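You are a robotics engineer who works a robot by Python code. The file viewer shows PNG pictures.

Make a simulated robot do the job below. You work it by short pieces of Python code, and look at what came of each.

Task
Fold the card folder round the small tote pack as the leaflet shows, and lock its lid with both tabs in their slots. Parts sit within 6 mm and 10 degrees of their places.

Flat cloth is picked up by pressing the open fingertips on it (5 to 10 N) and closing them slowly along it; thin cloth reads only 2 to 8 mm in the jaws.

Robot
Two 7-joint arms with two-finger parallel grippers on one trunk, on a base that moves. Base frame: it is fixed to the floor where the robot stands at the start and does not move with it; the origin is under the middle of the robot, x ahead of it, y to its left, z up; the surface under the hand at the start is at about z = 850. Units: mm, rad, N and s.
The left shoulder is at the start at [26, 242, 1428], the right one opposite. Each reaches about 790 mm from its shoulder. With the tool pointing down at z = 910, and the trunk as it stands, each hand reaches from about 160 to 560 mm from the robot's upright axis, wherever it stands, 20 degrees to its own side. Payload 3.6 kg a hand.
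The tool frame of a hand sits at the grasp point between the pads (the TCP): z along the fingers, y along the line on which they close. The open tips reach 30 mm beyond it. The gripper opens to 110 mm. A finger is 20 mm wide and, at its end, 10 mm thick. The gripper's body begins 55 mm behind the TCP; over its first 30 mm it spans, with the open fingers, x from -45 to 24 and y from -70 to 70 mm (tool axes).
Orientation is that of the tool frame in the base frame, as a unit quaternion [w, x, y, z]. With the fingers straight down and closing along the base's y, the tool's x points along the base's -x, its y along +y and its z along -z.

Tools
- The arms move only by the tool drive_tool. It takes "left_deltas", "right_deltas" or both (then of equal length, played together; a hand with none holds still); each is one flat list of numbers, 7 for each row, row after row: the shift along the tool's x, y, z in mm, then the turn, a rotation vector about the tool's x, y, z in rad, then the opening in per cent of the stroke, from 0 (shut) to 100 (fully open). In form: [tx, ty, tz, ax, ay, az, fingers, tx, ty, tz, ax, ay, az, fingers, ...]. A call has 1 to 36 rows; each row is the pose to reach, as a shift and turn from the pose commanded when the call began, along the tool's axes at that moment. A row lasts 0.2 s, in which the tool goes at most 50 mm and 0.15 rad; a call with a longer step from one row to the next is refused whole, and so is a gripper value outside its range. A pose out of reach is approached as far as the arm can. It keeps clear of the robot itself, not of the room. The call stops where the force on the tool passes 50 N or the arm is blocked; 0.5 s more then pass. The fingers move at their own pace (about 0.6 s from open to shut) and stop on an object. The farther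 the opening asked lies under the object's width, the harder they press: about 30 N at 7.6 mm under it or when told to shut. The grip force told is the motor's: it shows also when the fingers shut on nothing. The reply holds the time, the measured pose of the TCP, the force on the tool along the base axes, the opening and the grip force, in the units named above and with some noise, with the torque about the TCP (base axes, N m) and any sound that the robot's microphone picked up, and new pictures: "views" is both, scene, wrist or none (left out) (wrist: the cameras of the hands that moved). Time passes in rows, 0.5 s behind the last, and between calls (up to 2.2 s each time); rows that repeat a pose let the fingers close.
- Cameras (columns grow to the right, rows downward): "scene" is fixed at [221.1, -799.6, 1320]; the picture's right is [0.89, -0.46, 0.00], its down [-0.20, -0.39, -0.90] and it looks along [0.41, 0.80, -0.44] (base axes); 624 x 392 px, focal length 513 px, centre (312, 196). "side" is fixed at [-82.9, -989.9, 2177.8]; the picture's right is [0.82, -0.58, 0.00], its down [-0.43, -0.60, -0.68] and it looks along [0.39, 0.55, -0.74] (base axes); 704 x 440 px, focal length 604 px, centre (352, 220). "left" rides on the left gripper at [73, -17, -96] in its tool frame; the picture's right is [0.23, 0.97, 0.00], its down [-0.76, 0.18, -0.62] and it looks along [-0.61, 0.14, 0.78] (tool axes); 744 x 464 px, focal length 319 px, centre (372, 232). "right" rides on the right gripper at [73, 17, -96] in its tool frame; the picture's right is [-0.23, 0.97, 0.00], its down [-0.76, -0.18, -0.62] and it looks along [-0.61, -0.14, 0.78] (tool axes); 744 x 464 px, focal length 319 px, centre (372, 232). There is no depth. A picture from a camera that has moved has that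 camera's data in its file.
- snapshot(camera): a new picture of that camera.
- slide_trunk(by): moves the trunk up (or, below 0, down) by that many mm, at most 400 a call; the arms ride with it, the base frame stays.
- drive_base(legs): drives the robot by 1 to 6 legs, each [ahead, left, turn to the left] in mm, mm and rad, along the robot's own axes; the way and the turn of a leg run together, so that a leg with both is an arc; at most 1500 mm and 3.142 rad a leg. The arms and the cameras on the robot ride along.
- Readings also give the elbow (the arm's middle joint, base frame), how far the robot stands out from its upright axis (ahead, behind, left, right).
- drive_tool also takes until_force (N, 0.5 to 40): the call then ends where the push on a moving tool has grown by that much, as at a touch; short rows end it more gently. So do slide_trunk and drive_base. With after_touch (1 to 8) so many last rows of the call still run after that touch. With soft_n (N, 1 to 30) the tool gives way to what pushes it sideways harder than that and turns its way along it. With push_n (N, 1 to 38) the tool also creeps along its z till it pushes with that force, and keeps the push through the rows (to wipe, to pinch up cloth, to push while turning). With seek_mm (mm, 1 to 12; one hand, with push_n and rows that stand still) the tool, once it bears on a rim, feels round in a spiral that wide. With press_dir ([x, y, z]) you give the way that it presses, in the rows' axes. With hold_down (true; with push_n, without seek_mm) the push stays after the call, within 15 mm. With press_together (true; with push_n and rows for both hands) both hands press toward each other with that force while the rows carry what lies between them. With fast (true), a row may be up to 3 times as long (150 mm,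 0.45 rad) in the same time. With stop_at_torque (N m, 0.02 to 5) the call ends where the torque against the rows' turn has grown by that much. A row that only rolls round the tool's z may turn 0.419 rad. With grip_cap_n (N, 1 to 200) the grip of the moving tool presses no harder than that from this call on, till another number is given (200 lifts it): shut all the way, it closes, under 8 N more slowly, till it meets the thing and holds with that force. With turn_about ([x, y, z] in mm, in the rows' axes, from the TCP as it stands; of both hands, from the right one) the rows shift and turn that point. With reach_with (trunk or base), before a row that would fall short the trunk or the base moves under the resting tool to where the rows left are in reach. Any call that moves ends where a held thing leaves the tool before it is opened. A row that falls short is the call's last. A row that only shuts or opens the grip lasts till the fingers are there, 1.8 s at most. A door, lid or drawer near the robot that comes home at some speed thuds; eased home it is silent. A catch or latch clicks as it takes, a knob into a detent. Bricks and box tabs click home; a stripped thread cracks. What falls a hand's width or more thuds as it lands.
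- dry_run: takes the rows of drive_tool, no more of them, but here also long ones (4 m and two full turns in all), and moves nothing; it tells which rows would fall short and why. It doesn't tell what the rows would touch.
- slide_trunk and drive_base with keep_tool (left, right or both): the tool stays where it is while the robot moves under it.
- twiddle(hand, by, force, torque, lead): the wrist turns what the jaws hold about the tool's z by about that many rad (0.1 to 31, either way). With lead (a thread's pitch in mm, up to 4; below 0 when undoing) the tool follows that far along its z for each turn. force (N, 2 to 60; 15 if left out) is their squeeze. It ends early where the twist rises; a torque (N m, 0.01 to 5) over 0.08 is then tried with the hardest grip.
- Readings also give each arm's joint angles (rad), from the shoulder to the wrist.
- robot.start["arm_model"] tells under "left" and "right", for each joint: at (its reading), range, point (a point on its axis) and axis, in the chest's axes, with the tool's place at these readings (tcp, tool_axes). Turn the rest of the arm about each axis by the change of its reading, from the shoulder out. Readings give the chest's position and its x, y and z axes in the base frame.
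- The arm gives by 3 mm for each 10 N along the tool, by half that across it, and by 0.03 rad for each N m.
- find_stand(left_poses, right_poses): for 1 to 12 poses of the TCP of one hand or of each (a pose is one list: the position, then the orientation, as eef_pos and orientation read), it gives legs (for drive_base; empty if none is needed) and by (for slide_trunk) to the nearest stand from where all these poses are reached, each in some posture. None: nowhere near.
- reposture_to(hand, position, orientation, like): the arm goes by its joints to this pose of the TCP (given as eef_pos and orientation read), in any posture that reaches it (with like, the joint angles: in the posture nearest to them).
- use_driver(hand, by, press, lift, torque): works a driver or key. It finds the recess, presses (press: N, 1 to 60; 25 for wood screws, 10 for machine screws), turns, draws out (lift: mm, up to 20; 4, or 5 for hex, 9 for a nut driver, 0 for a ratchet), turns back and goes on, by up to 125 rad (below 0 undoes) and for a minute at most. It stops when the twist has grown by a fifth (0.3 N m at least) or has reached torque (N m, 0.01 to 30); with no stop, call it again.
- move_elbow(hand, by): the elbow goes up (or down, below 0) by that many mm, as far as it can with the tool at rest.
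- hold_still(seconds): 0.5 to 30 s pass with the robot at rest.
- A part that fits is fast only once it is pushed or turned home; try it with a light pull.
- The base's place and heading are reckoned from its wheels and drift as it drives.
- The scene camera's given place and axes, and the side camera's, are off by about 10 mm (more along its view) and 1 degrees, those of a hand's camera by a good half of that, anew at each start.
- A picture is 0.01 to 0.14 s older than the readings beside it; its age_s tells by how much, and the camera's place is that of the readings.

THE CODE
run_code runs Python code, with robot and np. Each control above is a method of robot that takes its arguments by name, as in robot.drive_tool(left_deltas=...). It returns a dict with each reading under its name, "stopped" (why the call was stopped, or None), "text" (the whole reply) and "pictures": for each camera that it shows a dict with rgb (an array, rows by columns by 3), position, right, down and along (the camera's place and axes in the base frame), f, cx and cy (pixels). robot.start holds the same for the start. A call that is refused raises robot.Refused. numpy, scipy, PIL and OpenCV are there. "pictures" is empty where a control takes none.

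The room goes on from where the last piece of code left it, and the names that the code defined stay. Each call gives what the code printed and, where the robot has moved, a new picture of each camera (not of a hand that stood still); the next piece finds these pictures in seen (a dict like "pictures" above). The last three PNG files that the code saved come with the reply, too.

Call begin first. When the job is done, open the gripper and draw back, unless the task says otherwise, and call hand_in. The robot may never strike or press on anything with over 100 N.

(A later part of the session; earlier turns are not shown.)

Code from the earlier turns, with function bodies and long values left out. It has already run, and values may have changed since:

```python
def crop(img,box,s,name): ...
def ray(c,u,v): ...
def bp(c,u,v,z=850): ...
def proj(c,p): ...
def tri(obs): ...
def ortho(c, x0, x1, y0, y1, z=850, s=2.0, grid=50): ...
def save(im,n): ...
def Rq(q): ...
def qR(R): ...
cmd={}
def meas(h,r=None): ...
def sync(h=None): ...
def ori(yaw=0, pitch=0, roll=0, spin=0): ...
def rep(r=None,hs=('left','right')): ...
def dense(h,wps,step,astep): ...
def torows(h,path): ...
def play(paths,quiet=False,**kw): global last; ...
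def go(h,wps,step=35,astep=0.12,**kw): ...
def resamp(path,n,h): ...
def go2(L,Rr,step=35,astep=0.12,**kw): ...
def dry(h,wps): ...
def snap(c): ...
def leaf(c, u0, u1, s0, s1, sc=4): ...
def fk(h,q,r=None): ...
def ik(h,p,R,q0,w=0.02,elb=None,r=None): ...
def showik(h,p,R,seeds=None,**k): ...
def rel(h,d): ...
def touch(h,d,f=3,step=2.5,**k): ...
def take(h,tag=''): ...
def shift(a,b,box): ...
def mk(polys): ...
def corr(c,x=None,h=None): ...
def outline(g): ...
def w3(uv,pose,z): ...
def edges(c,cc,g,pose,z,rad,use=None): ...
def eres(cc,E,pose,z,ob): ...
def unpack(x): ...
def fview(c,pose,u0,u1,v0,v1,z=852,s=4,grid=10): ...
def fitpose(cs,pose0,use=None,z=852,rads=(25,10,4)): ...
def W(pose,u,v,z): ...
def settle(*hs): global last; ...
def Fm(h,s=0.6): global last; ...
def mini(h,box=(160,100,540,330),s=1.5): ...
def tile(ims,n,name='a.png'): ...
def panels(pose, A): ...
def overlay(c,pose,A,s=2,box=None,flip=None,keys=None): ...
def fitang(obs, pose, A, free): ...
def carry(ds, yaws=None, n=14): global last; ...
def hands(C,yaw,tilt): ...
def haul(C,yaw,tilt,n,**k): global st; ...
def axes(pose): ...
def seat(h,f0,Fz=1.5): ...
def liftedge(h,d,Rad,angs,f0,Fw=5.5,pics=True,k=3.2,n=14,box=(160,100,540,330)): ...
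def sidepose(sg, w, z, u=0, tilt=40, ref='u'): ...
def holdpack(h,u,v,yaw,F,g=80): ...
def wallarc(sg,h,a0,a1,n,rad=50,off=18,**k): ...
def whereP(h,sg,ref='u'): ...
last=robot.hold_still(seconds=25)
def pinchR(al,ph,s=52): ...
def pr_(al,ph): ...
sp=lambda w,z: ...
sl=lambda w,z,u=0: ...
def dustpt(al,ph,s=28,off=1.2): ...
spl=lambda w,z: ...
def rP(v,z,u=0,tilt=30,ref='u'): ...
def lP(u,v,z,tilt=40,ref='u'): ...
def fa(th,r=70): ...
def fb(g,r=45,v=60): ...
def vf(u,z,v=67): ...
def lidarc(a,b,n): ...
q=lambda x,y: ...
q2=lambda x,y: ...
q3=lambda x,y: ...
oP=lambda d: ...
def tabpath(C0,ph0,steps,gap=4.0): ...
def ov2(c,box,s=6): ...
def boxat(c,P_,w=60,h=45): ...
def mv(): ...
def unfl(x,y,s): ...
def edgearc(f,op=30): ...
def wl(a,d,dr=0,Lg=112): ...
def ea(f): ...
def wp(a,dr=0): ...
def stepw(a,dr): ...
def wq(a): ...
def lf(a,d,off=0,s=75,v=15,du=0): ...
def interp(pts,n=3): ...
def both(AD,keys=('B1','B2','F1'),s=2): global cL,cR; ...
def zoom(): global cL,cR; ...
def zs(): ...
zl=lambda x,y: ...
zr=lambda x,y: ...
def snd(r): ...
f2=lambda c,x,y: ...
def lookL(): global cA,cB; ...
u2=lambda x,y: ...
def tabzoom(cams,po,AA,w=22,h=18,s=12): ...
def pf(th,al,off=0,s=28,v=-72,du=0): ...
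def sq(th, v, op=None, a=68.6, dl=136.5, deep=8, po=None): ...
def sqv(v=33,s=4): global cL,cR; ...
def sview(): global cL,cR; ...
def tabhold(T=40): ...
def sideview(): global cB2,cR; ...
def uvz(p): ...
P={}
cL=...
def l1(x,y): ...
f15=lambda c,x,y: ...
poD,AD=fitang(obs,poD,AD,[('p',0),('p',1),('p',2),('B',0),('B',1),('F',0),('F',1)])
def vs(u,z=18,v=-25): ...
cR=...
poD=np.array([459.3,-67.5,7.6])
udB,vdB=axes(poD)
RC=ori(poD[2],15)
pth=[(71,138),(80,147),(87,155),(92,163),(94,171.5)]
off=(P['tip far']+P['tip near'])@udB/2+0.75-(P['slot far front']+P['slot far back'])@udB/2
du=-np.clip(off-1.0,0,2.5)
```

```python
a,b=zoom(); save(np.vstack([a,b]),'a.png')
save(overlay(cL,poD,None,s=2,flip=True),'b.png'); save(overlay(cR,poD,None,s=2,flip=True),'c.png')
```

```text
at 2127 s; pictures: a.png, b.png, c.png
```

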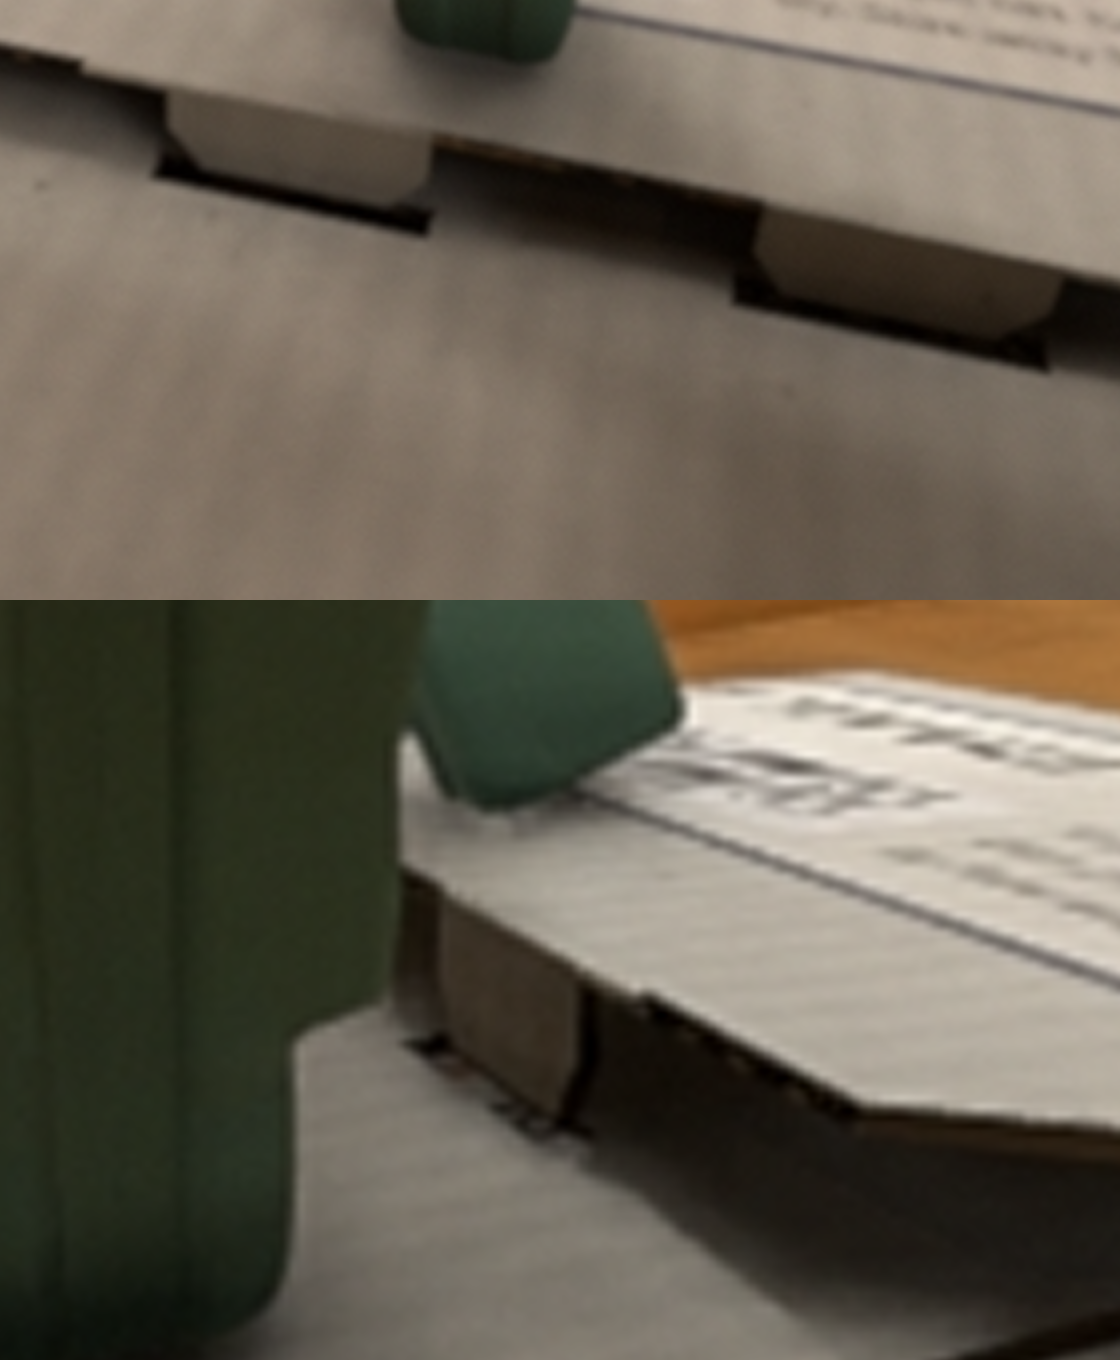

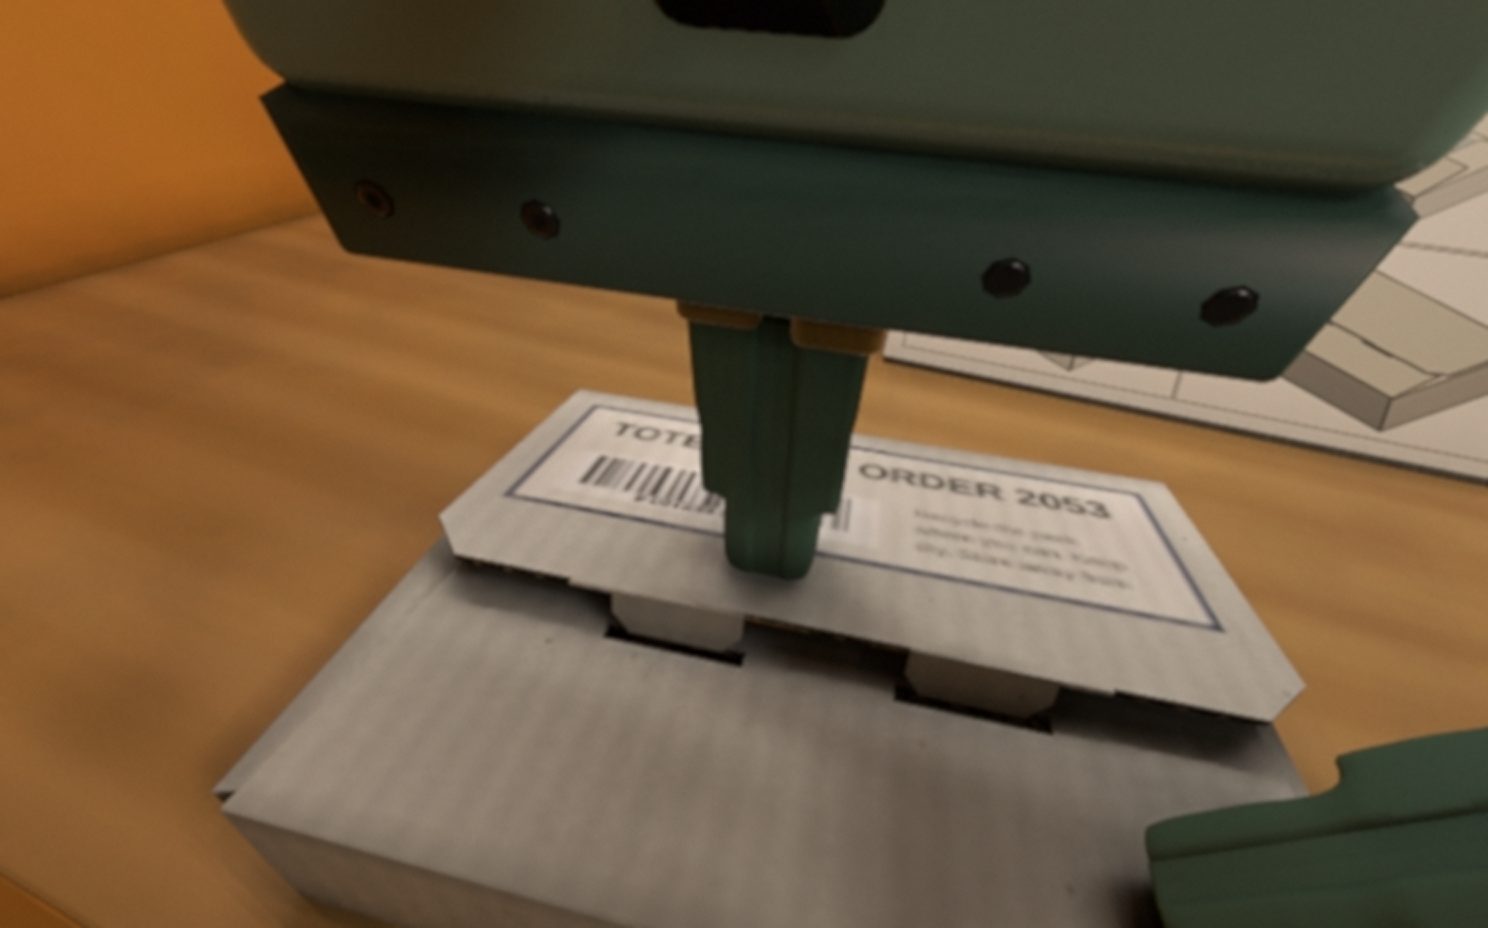

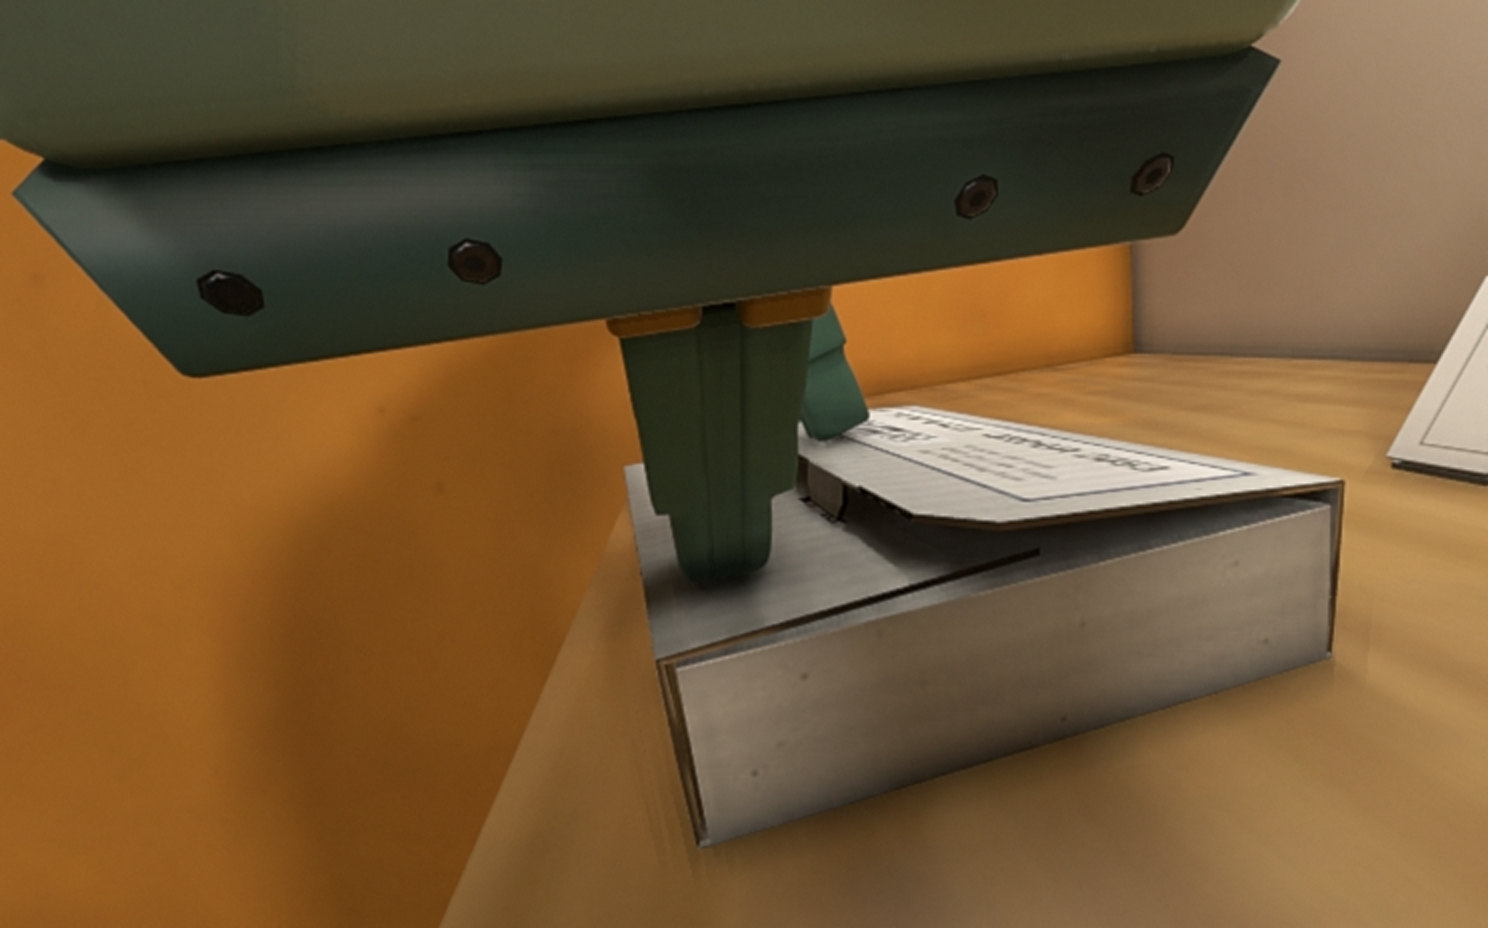

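```python
go('right',[(rel('right',0.8*np.array(udB)),cmd['right'][1],0)],quiet=True)
du=du-0.4
for d in [174.0,174.7,175.4]:
    go('left',[lf(94,d,du=du)],quiet=True); s=snd(last); F=Fm('left'); print(d,np.round(F,1),s,last['left_eef_pos'],np.round(last['right_wrist_force'],1))
zs()
```

```text
174.0 [-0.7  0.7  0.8] [] [452.8, -53.6, 932.8] [-0.4  0.3  6.9]
174.7 [ 0.5 -0.2  0.1] [] [452.4, -52.7, 931.8] [-0.5  0.1  8.6]
175.4 [-0.2 -0.3  0.3] [] [453.9, -52.3, 929.2] [-0.6 -0.1  7.7]
at 2131 s; pictures: scene, side, a.png
```

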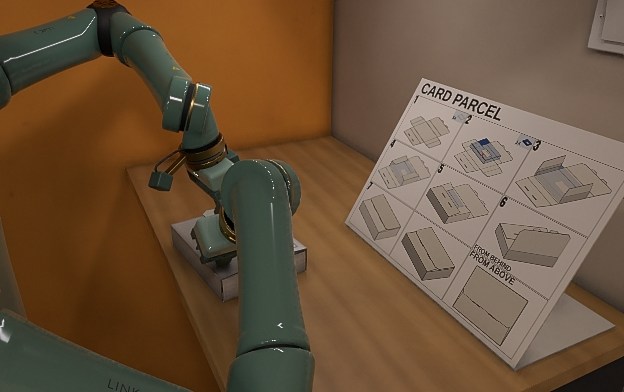

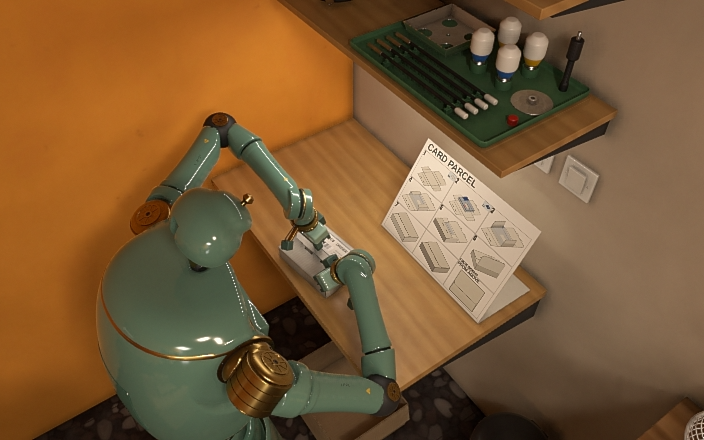

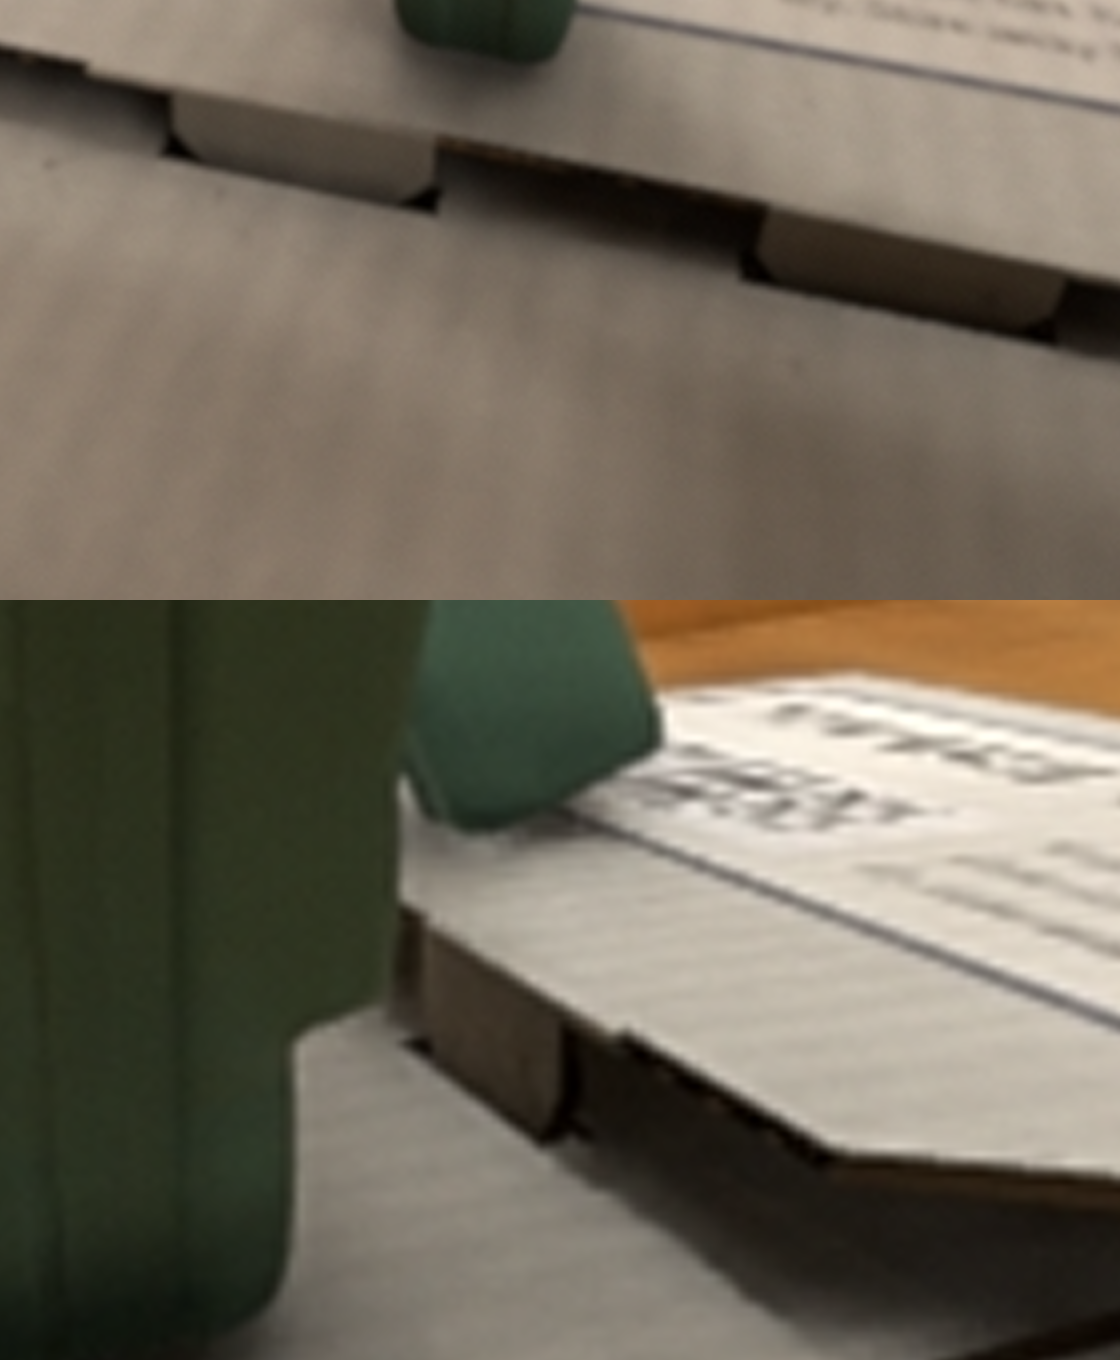

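```python
for d in [176.1,176.8,177.5,178.2,178.9,179.6,180.3]:
    go('left',[lf(94,d,du=du)],quiet=True); s=snd(last); F=Fm('left'); print(d,np.round(F,1),s,snd(last),last['left_eef_pos'],np.round(last['right_wrist_force'],1))
    if F[2]>6: break
zs()
```

```text
176.1 [-0.5  0.5  0.8] [] [] [453.4, -53.4, 929.4] [-0.7  0.1  7.4]
176.8 [-0.3  1.5  0.8] [] [] [453.0, -53.1, 928.4] [-0.8 -0.1  7.7]
177.5 [-0.2  0.2  1. ] [] [] [454.3, -53.4, 927.8] [0.2 0.7 8.6]
178.2 [-0.3 -1.3 -0.1] ['heard: click, click'] [] [452.1, -52.2, 926.1] [ 0.8 -0.3  7.2]
178.9 [-0.5  1.1  1. ] [] [] [452.9, -52.8, 925.1] [-0.2 -0.2  8.1]
179.6 [-1.7  0.2  2.1] [] [] [452.2, -52.7, 925.1] [-0.4  0.5  7.4]
180.3 [0.5 0.  1.2] [] [] [452.7, -53.8, 922.9] [-0.7 -0.4  7.5]
at 2139 s; pictures: scene, left, side, a.png
```

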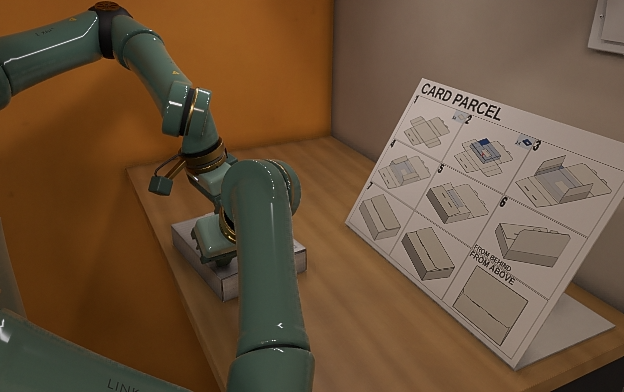

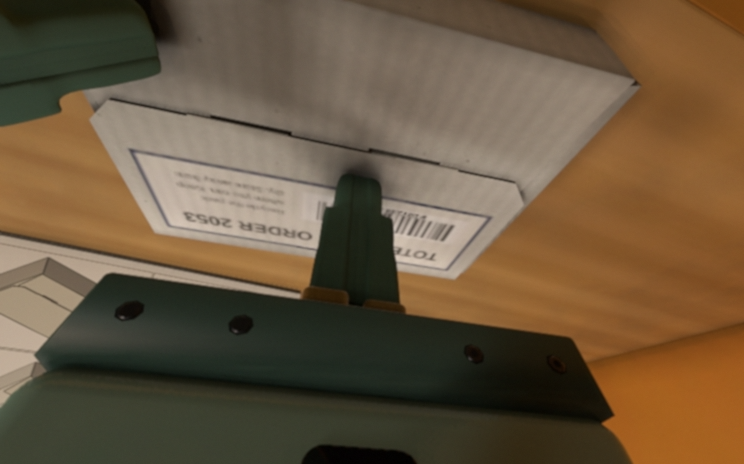

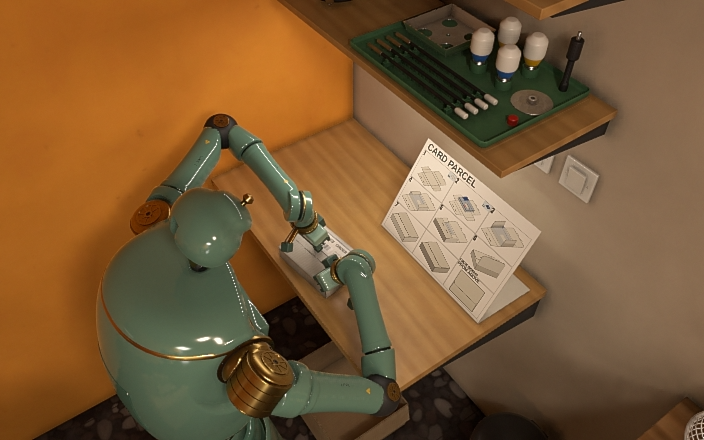

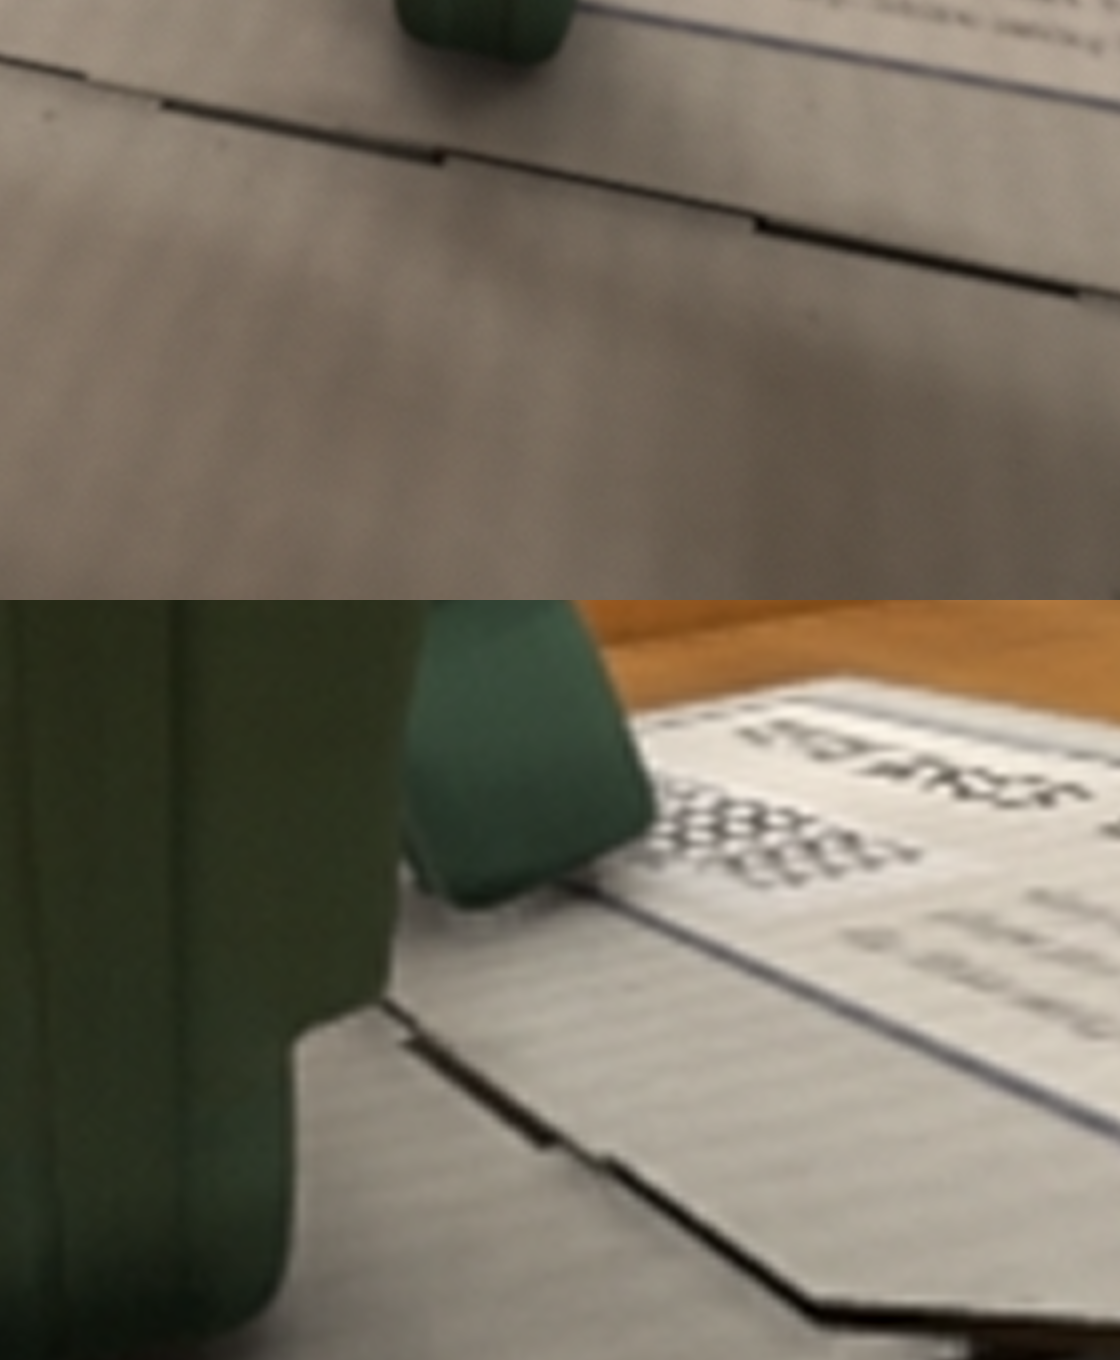

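```python
for d in [181.0,181.7,182.4,183.1,183.8]:
    go('left',[lf(94,d,du=du)],quiet=True); s=snd(last); F=Fm('left'); print(d,np.round(F,1),s,snd(last),last['left_eef_pos'],np.round(last['right_wrist_force'],1))
    if F[2]>9: break
dH=d
zs(); save(overlay(cR,poD,None,s=2,flip=True),'c.png')
```

```text
181.0 [-0.2 -0.4  3.3] [] [] [452.7, -53.9, 922.8] [0.  0.4 7.5]
181.7 [-1.1  0.3  4.8] [] [] [452.7, -53.9, 922.5] [ 1.2 -0.2  7.5]
182.4 [-0.9  0.6  7.8] [] [] [452.6, -54.0, 922.4] [ 0.9 -0.6  7.3]
183.1 [-0.8  0.9  9.4] [] [] [451.2, -52.8, 922.9] [0.6 0.4 6.6]
at 2142 s; pictures: scene, side, a.png, c.png
```

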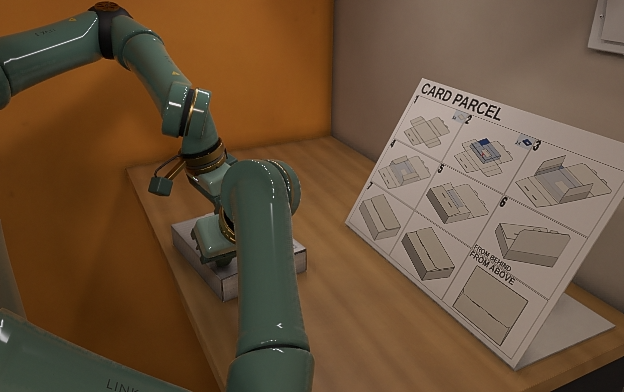

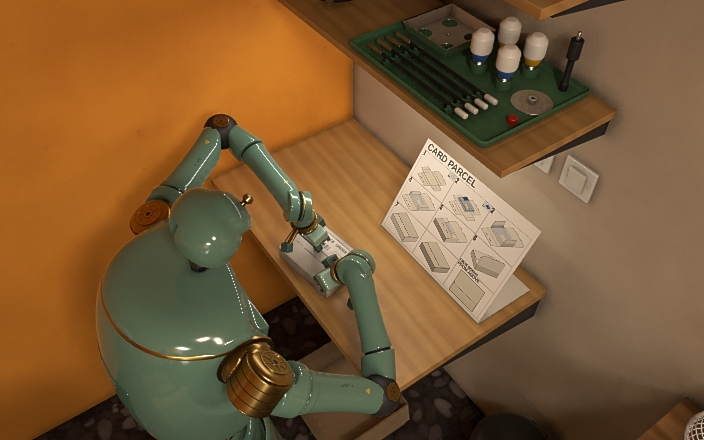

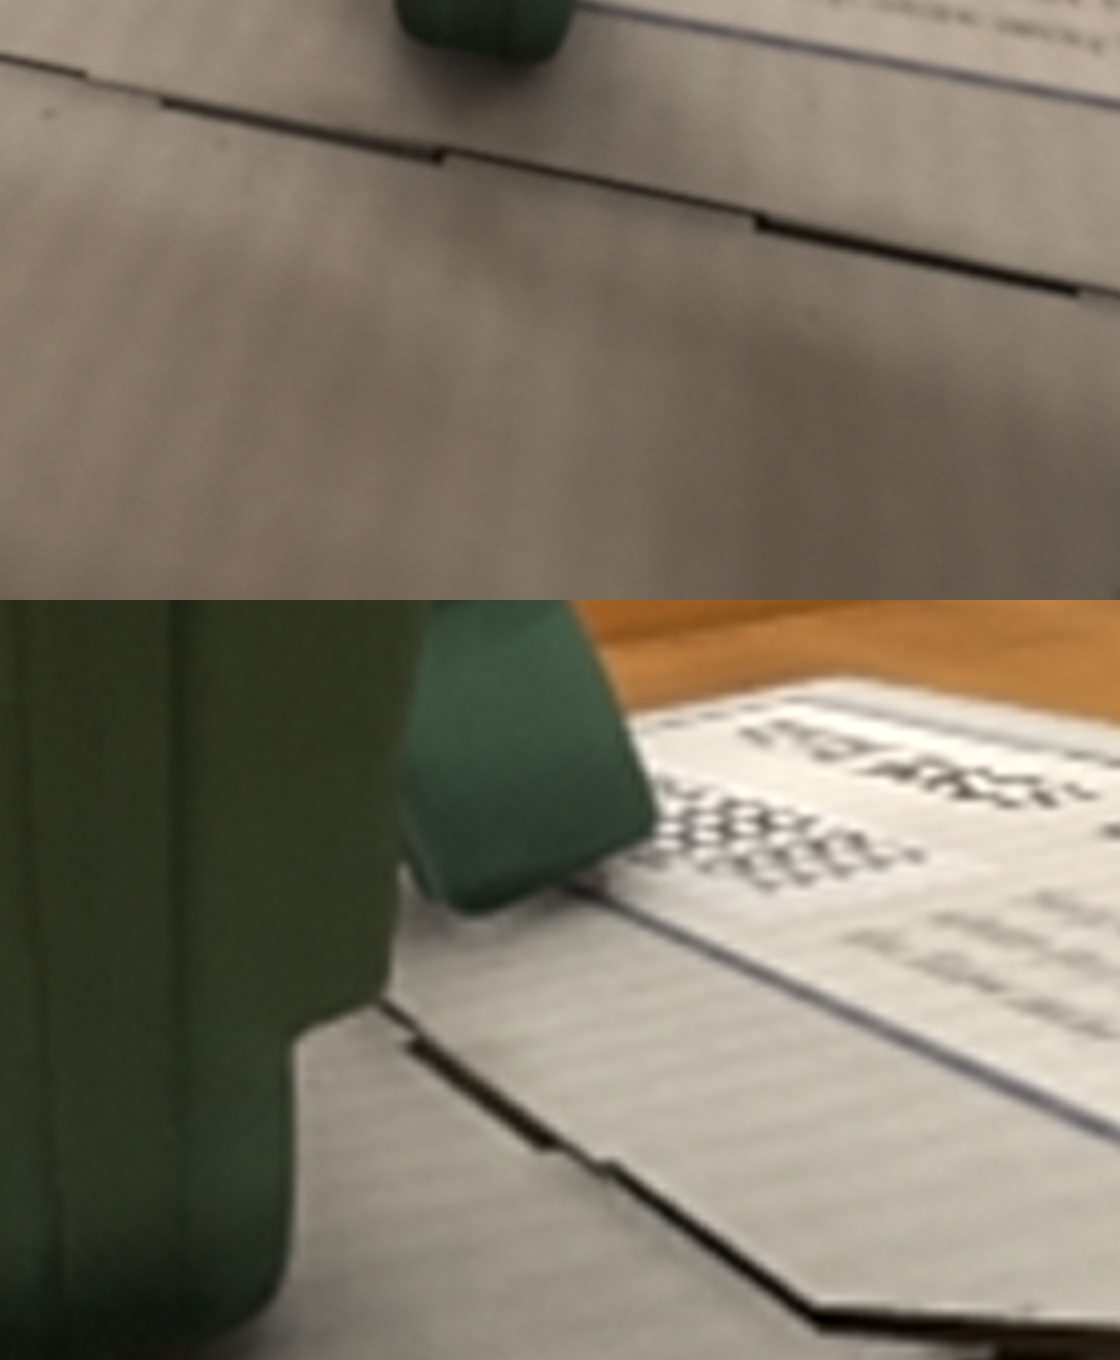

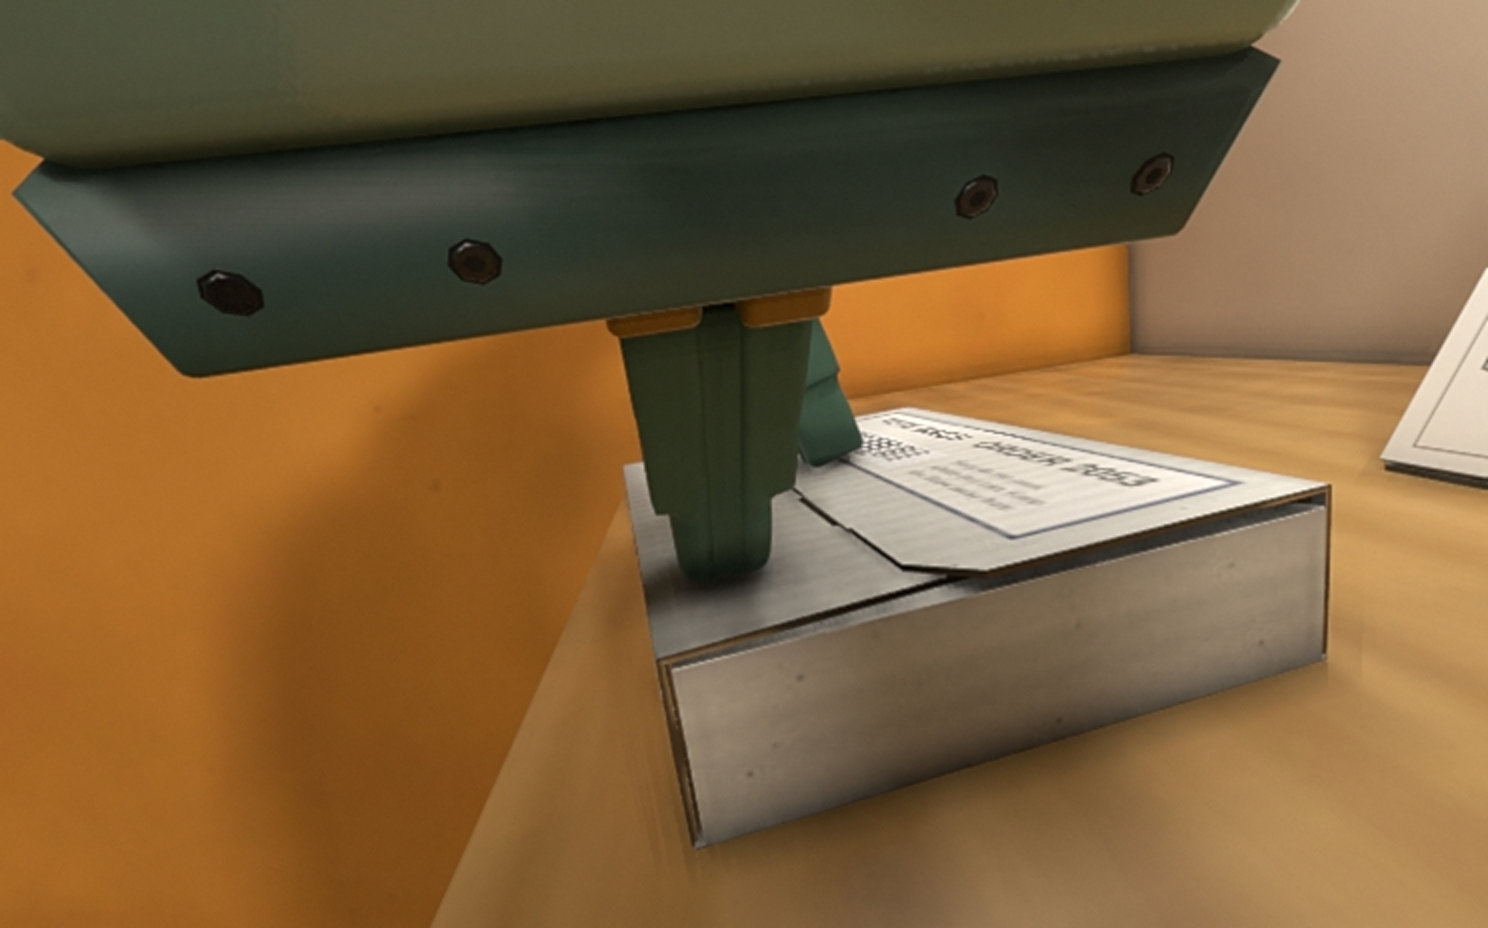

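```python
last=robot.hold_still(seconds=20); print(snd(last), last['left_wrist_force'], last['right_wrist_force'])
pR0=cmd['right'][0].copy()
for dz in [1,2,3,4,6,9]:
    go('right',[(pR0+np.array([0,0,dz]),cmd['right'][1],0)],quiet=True); s=snd(last); F=Fm('right'); print(dz,np.round(F,1),s,snd(last),np.round(last['left_wrist_force'],1))
zs(); save(overlay(cR,poD,None,s=2,flip=True),'c.png')
```

```text
[] [-0.2, 0.9, 9.3] [1.4, -0.9, 6.9]
1 [1.5 0.6 5.3] [] [] [-0.6  0.5 10. ]
2 [ 1.1 -1.6  2.9] [] [] [-1.   0.5 10.2]
3 [-0.6 -2.   3.3] [] [] [-1.2  1.5  9.1]
4 [-0.2 -0.1  0. ] [] [] [-1.   0.9  9.4]
6 [0.  0.2 0.4] [] [] [-0.2  0.1 10.8]
9 [ 0.8 -0.7 -0.1] [] [] [-0.3 -0.1 10.7]
at 2169 s; pictures: scene, right, side, a.png, c.png
```

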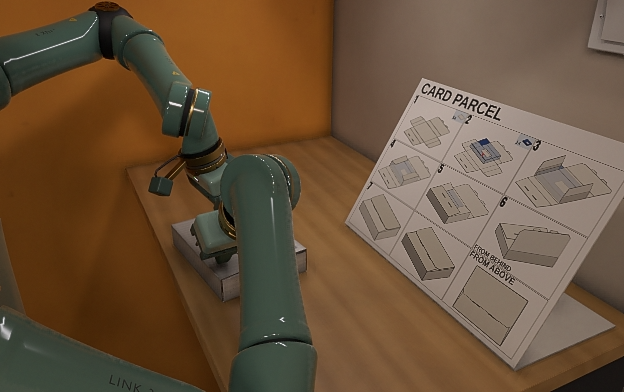

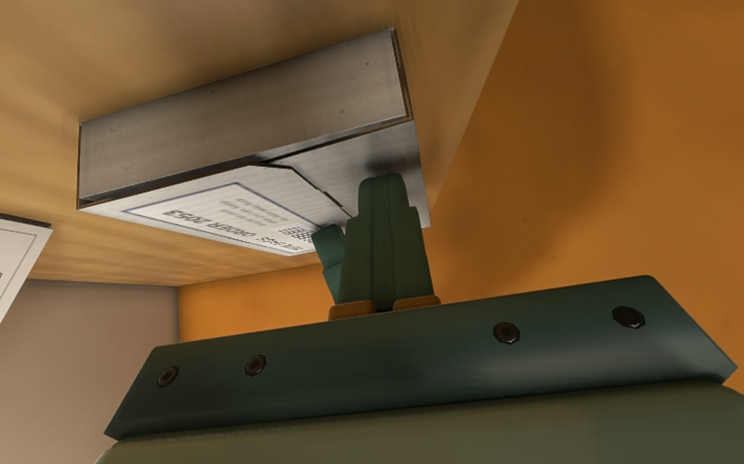

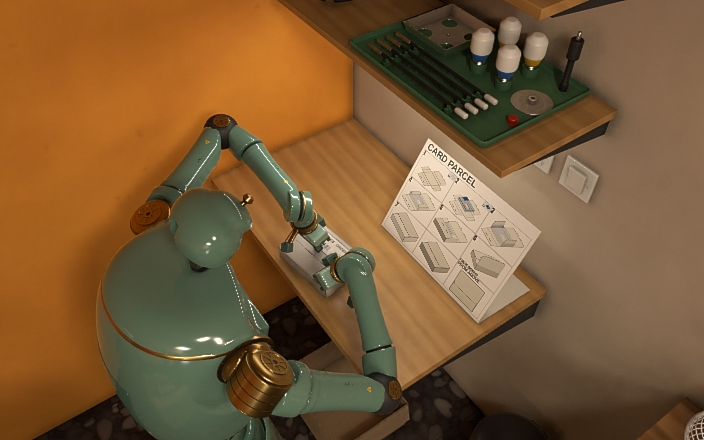

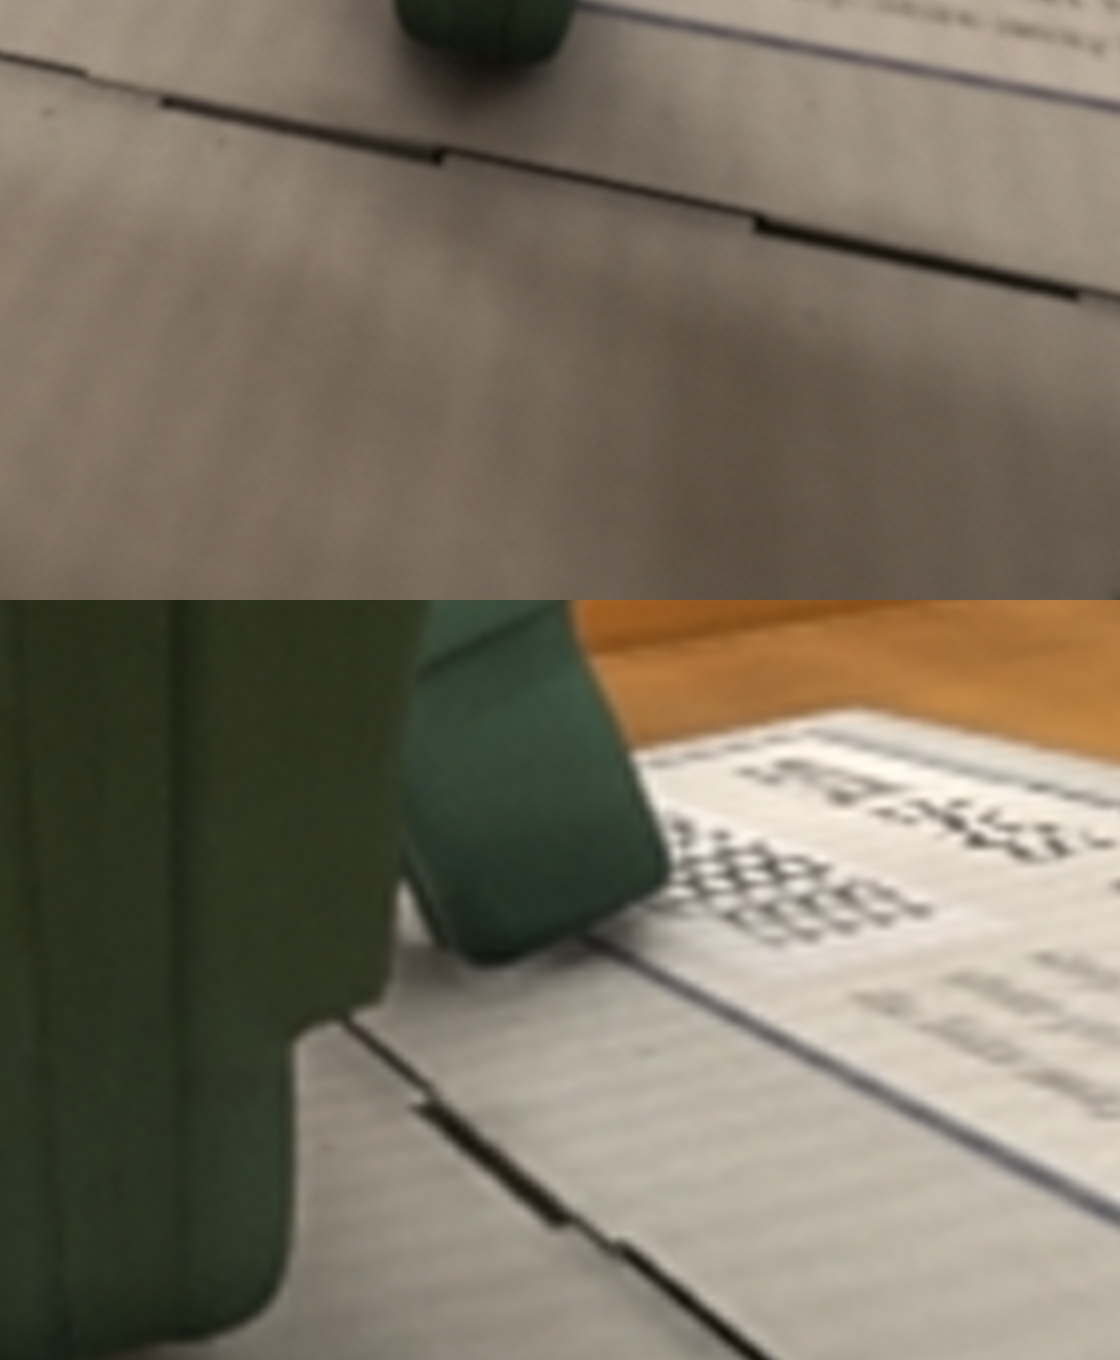

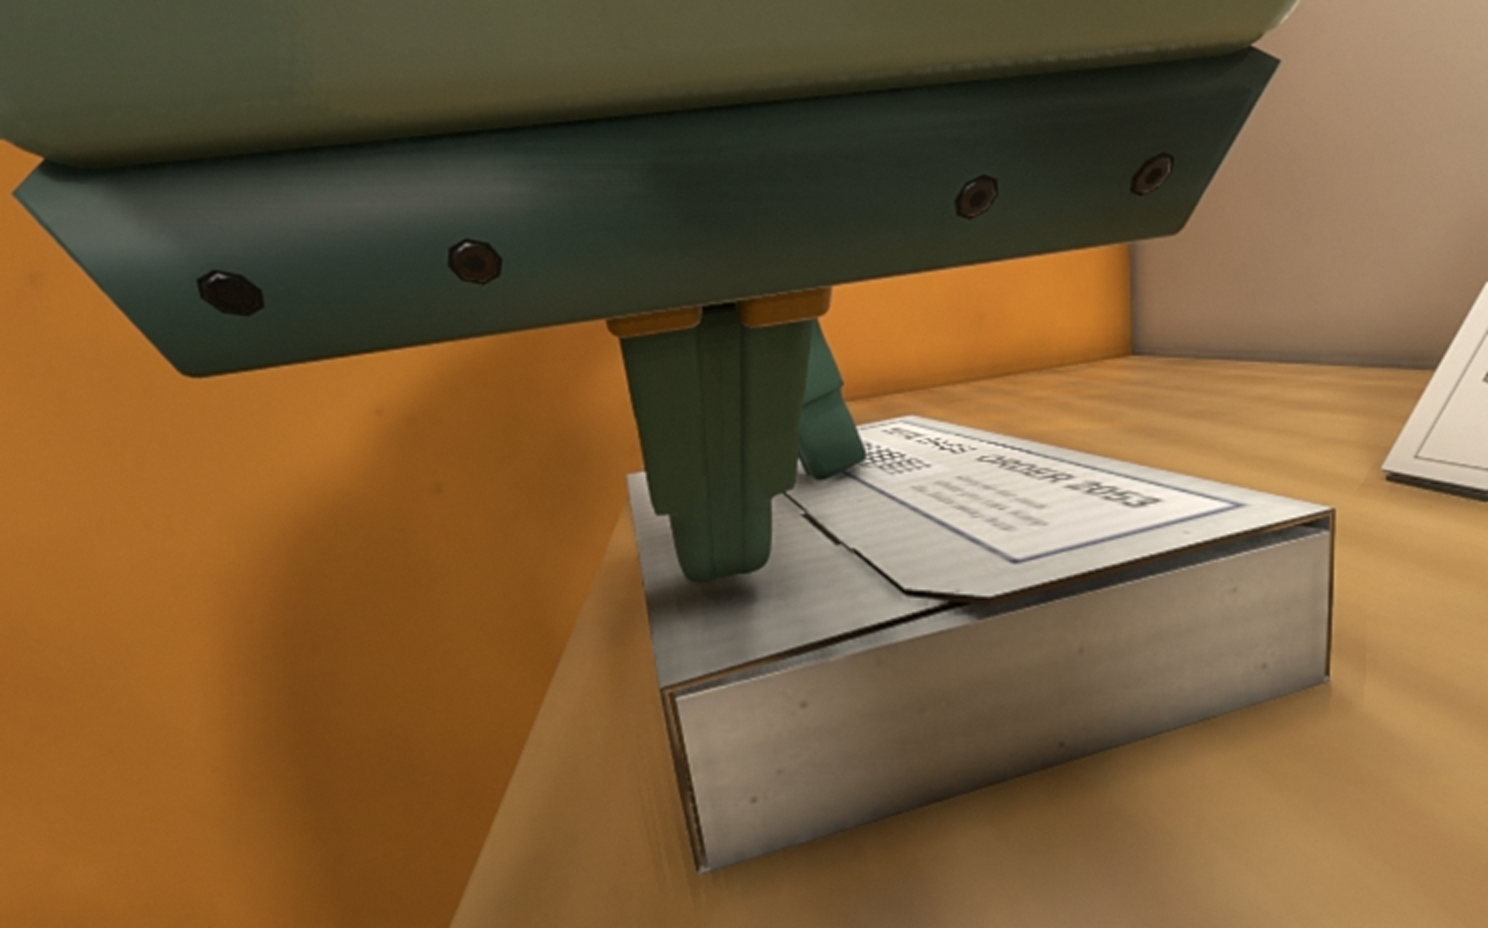

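```python
go('right',[(rel('right',-14*np.array(udB)+np.array([0,0,3])),cmd['right'][1],0)],quiet=True)
fr=[]
def zr_():
    c=take('right'); return overlay(c,poD,None,s=4,box=(190,150,400,270),flip=True)
def zl_():
    c=take('left'); return overlay(c,poD,None,s=3,box=(200,60,480,190),flip=True)
for d in [182.0,181.0,180.3,179.6,178.9,178.2,177.5,176.8]:
    go('left',[lf(94,d,du=du)],quiet=True); s=snd(last); F=Fm('left',1.0); print(d,np.round(F,1),s,snd(last),[l for l in last['text'].split('\n') if 'left_mean' in l])
    if d in (181.0,179.6,178.2,176.8): fr.append((zl_(),zr_()))
save(np.vstack([f[0] for f in fr]),'a.png'); save(np.vstack([f[1] for f in fr]),'b.png')
```

```text
182.0 [-0.7  0.   6.6] [] [] ['left_mean force: [-0.88, 0.64, 6.07]']
181.0 [-0.4  0.5  4.5] [] [] ['left_mean force: [-0.96, 0.48, 4.27]']
180.3 [ 1.2 -0.5  1.4] ['heard: click, click'] ['heard: click'] ['left_mean force: [0.53, -0.86, 1.35]']
179.6 [-1.8 -0.3  2.1] [] ['heard: click'] ['left_mean force: [-0.89, -0.16, 1.23]']
178.9 [-0.1 -0.2  1.6] ['heard: click, click'] [] ['left_mean force: [-0.34, -0.07, 0.74]']
178.2 [0.7 0.4 0. ] [] [] ['left_mean force: [0.04, -0.05, 0.21]']
177.5 [ 0.3  0.9 -0.5] [] [] ['left_mean force: [-0.02, 0.15, 0.11]']
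176.8 [-0.5  0.5  0.1] [] [] ['left_mean force: [0.02, 0.3, -0.09]']
at 2182 s; pictures: scene, right, left, side, a.png, b.png
```

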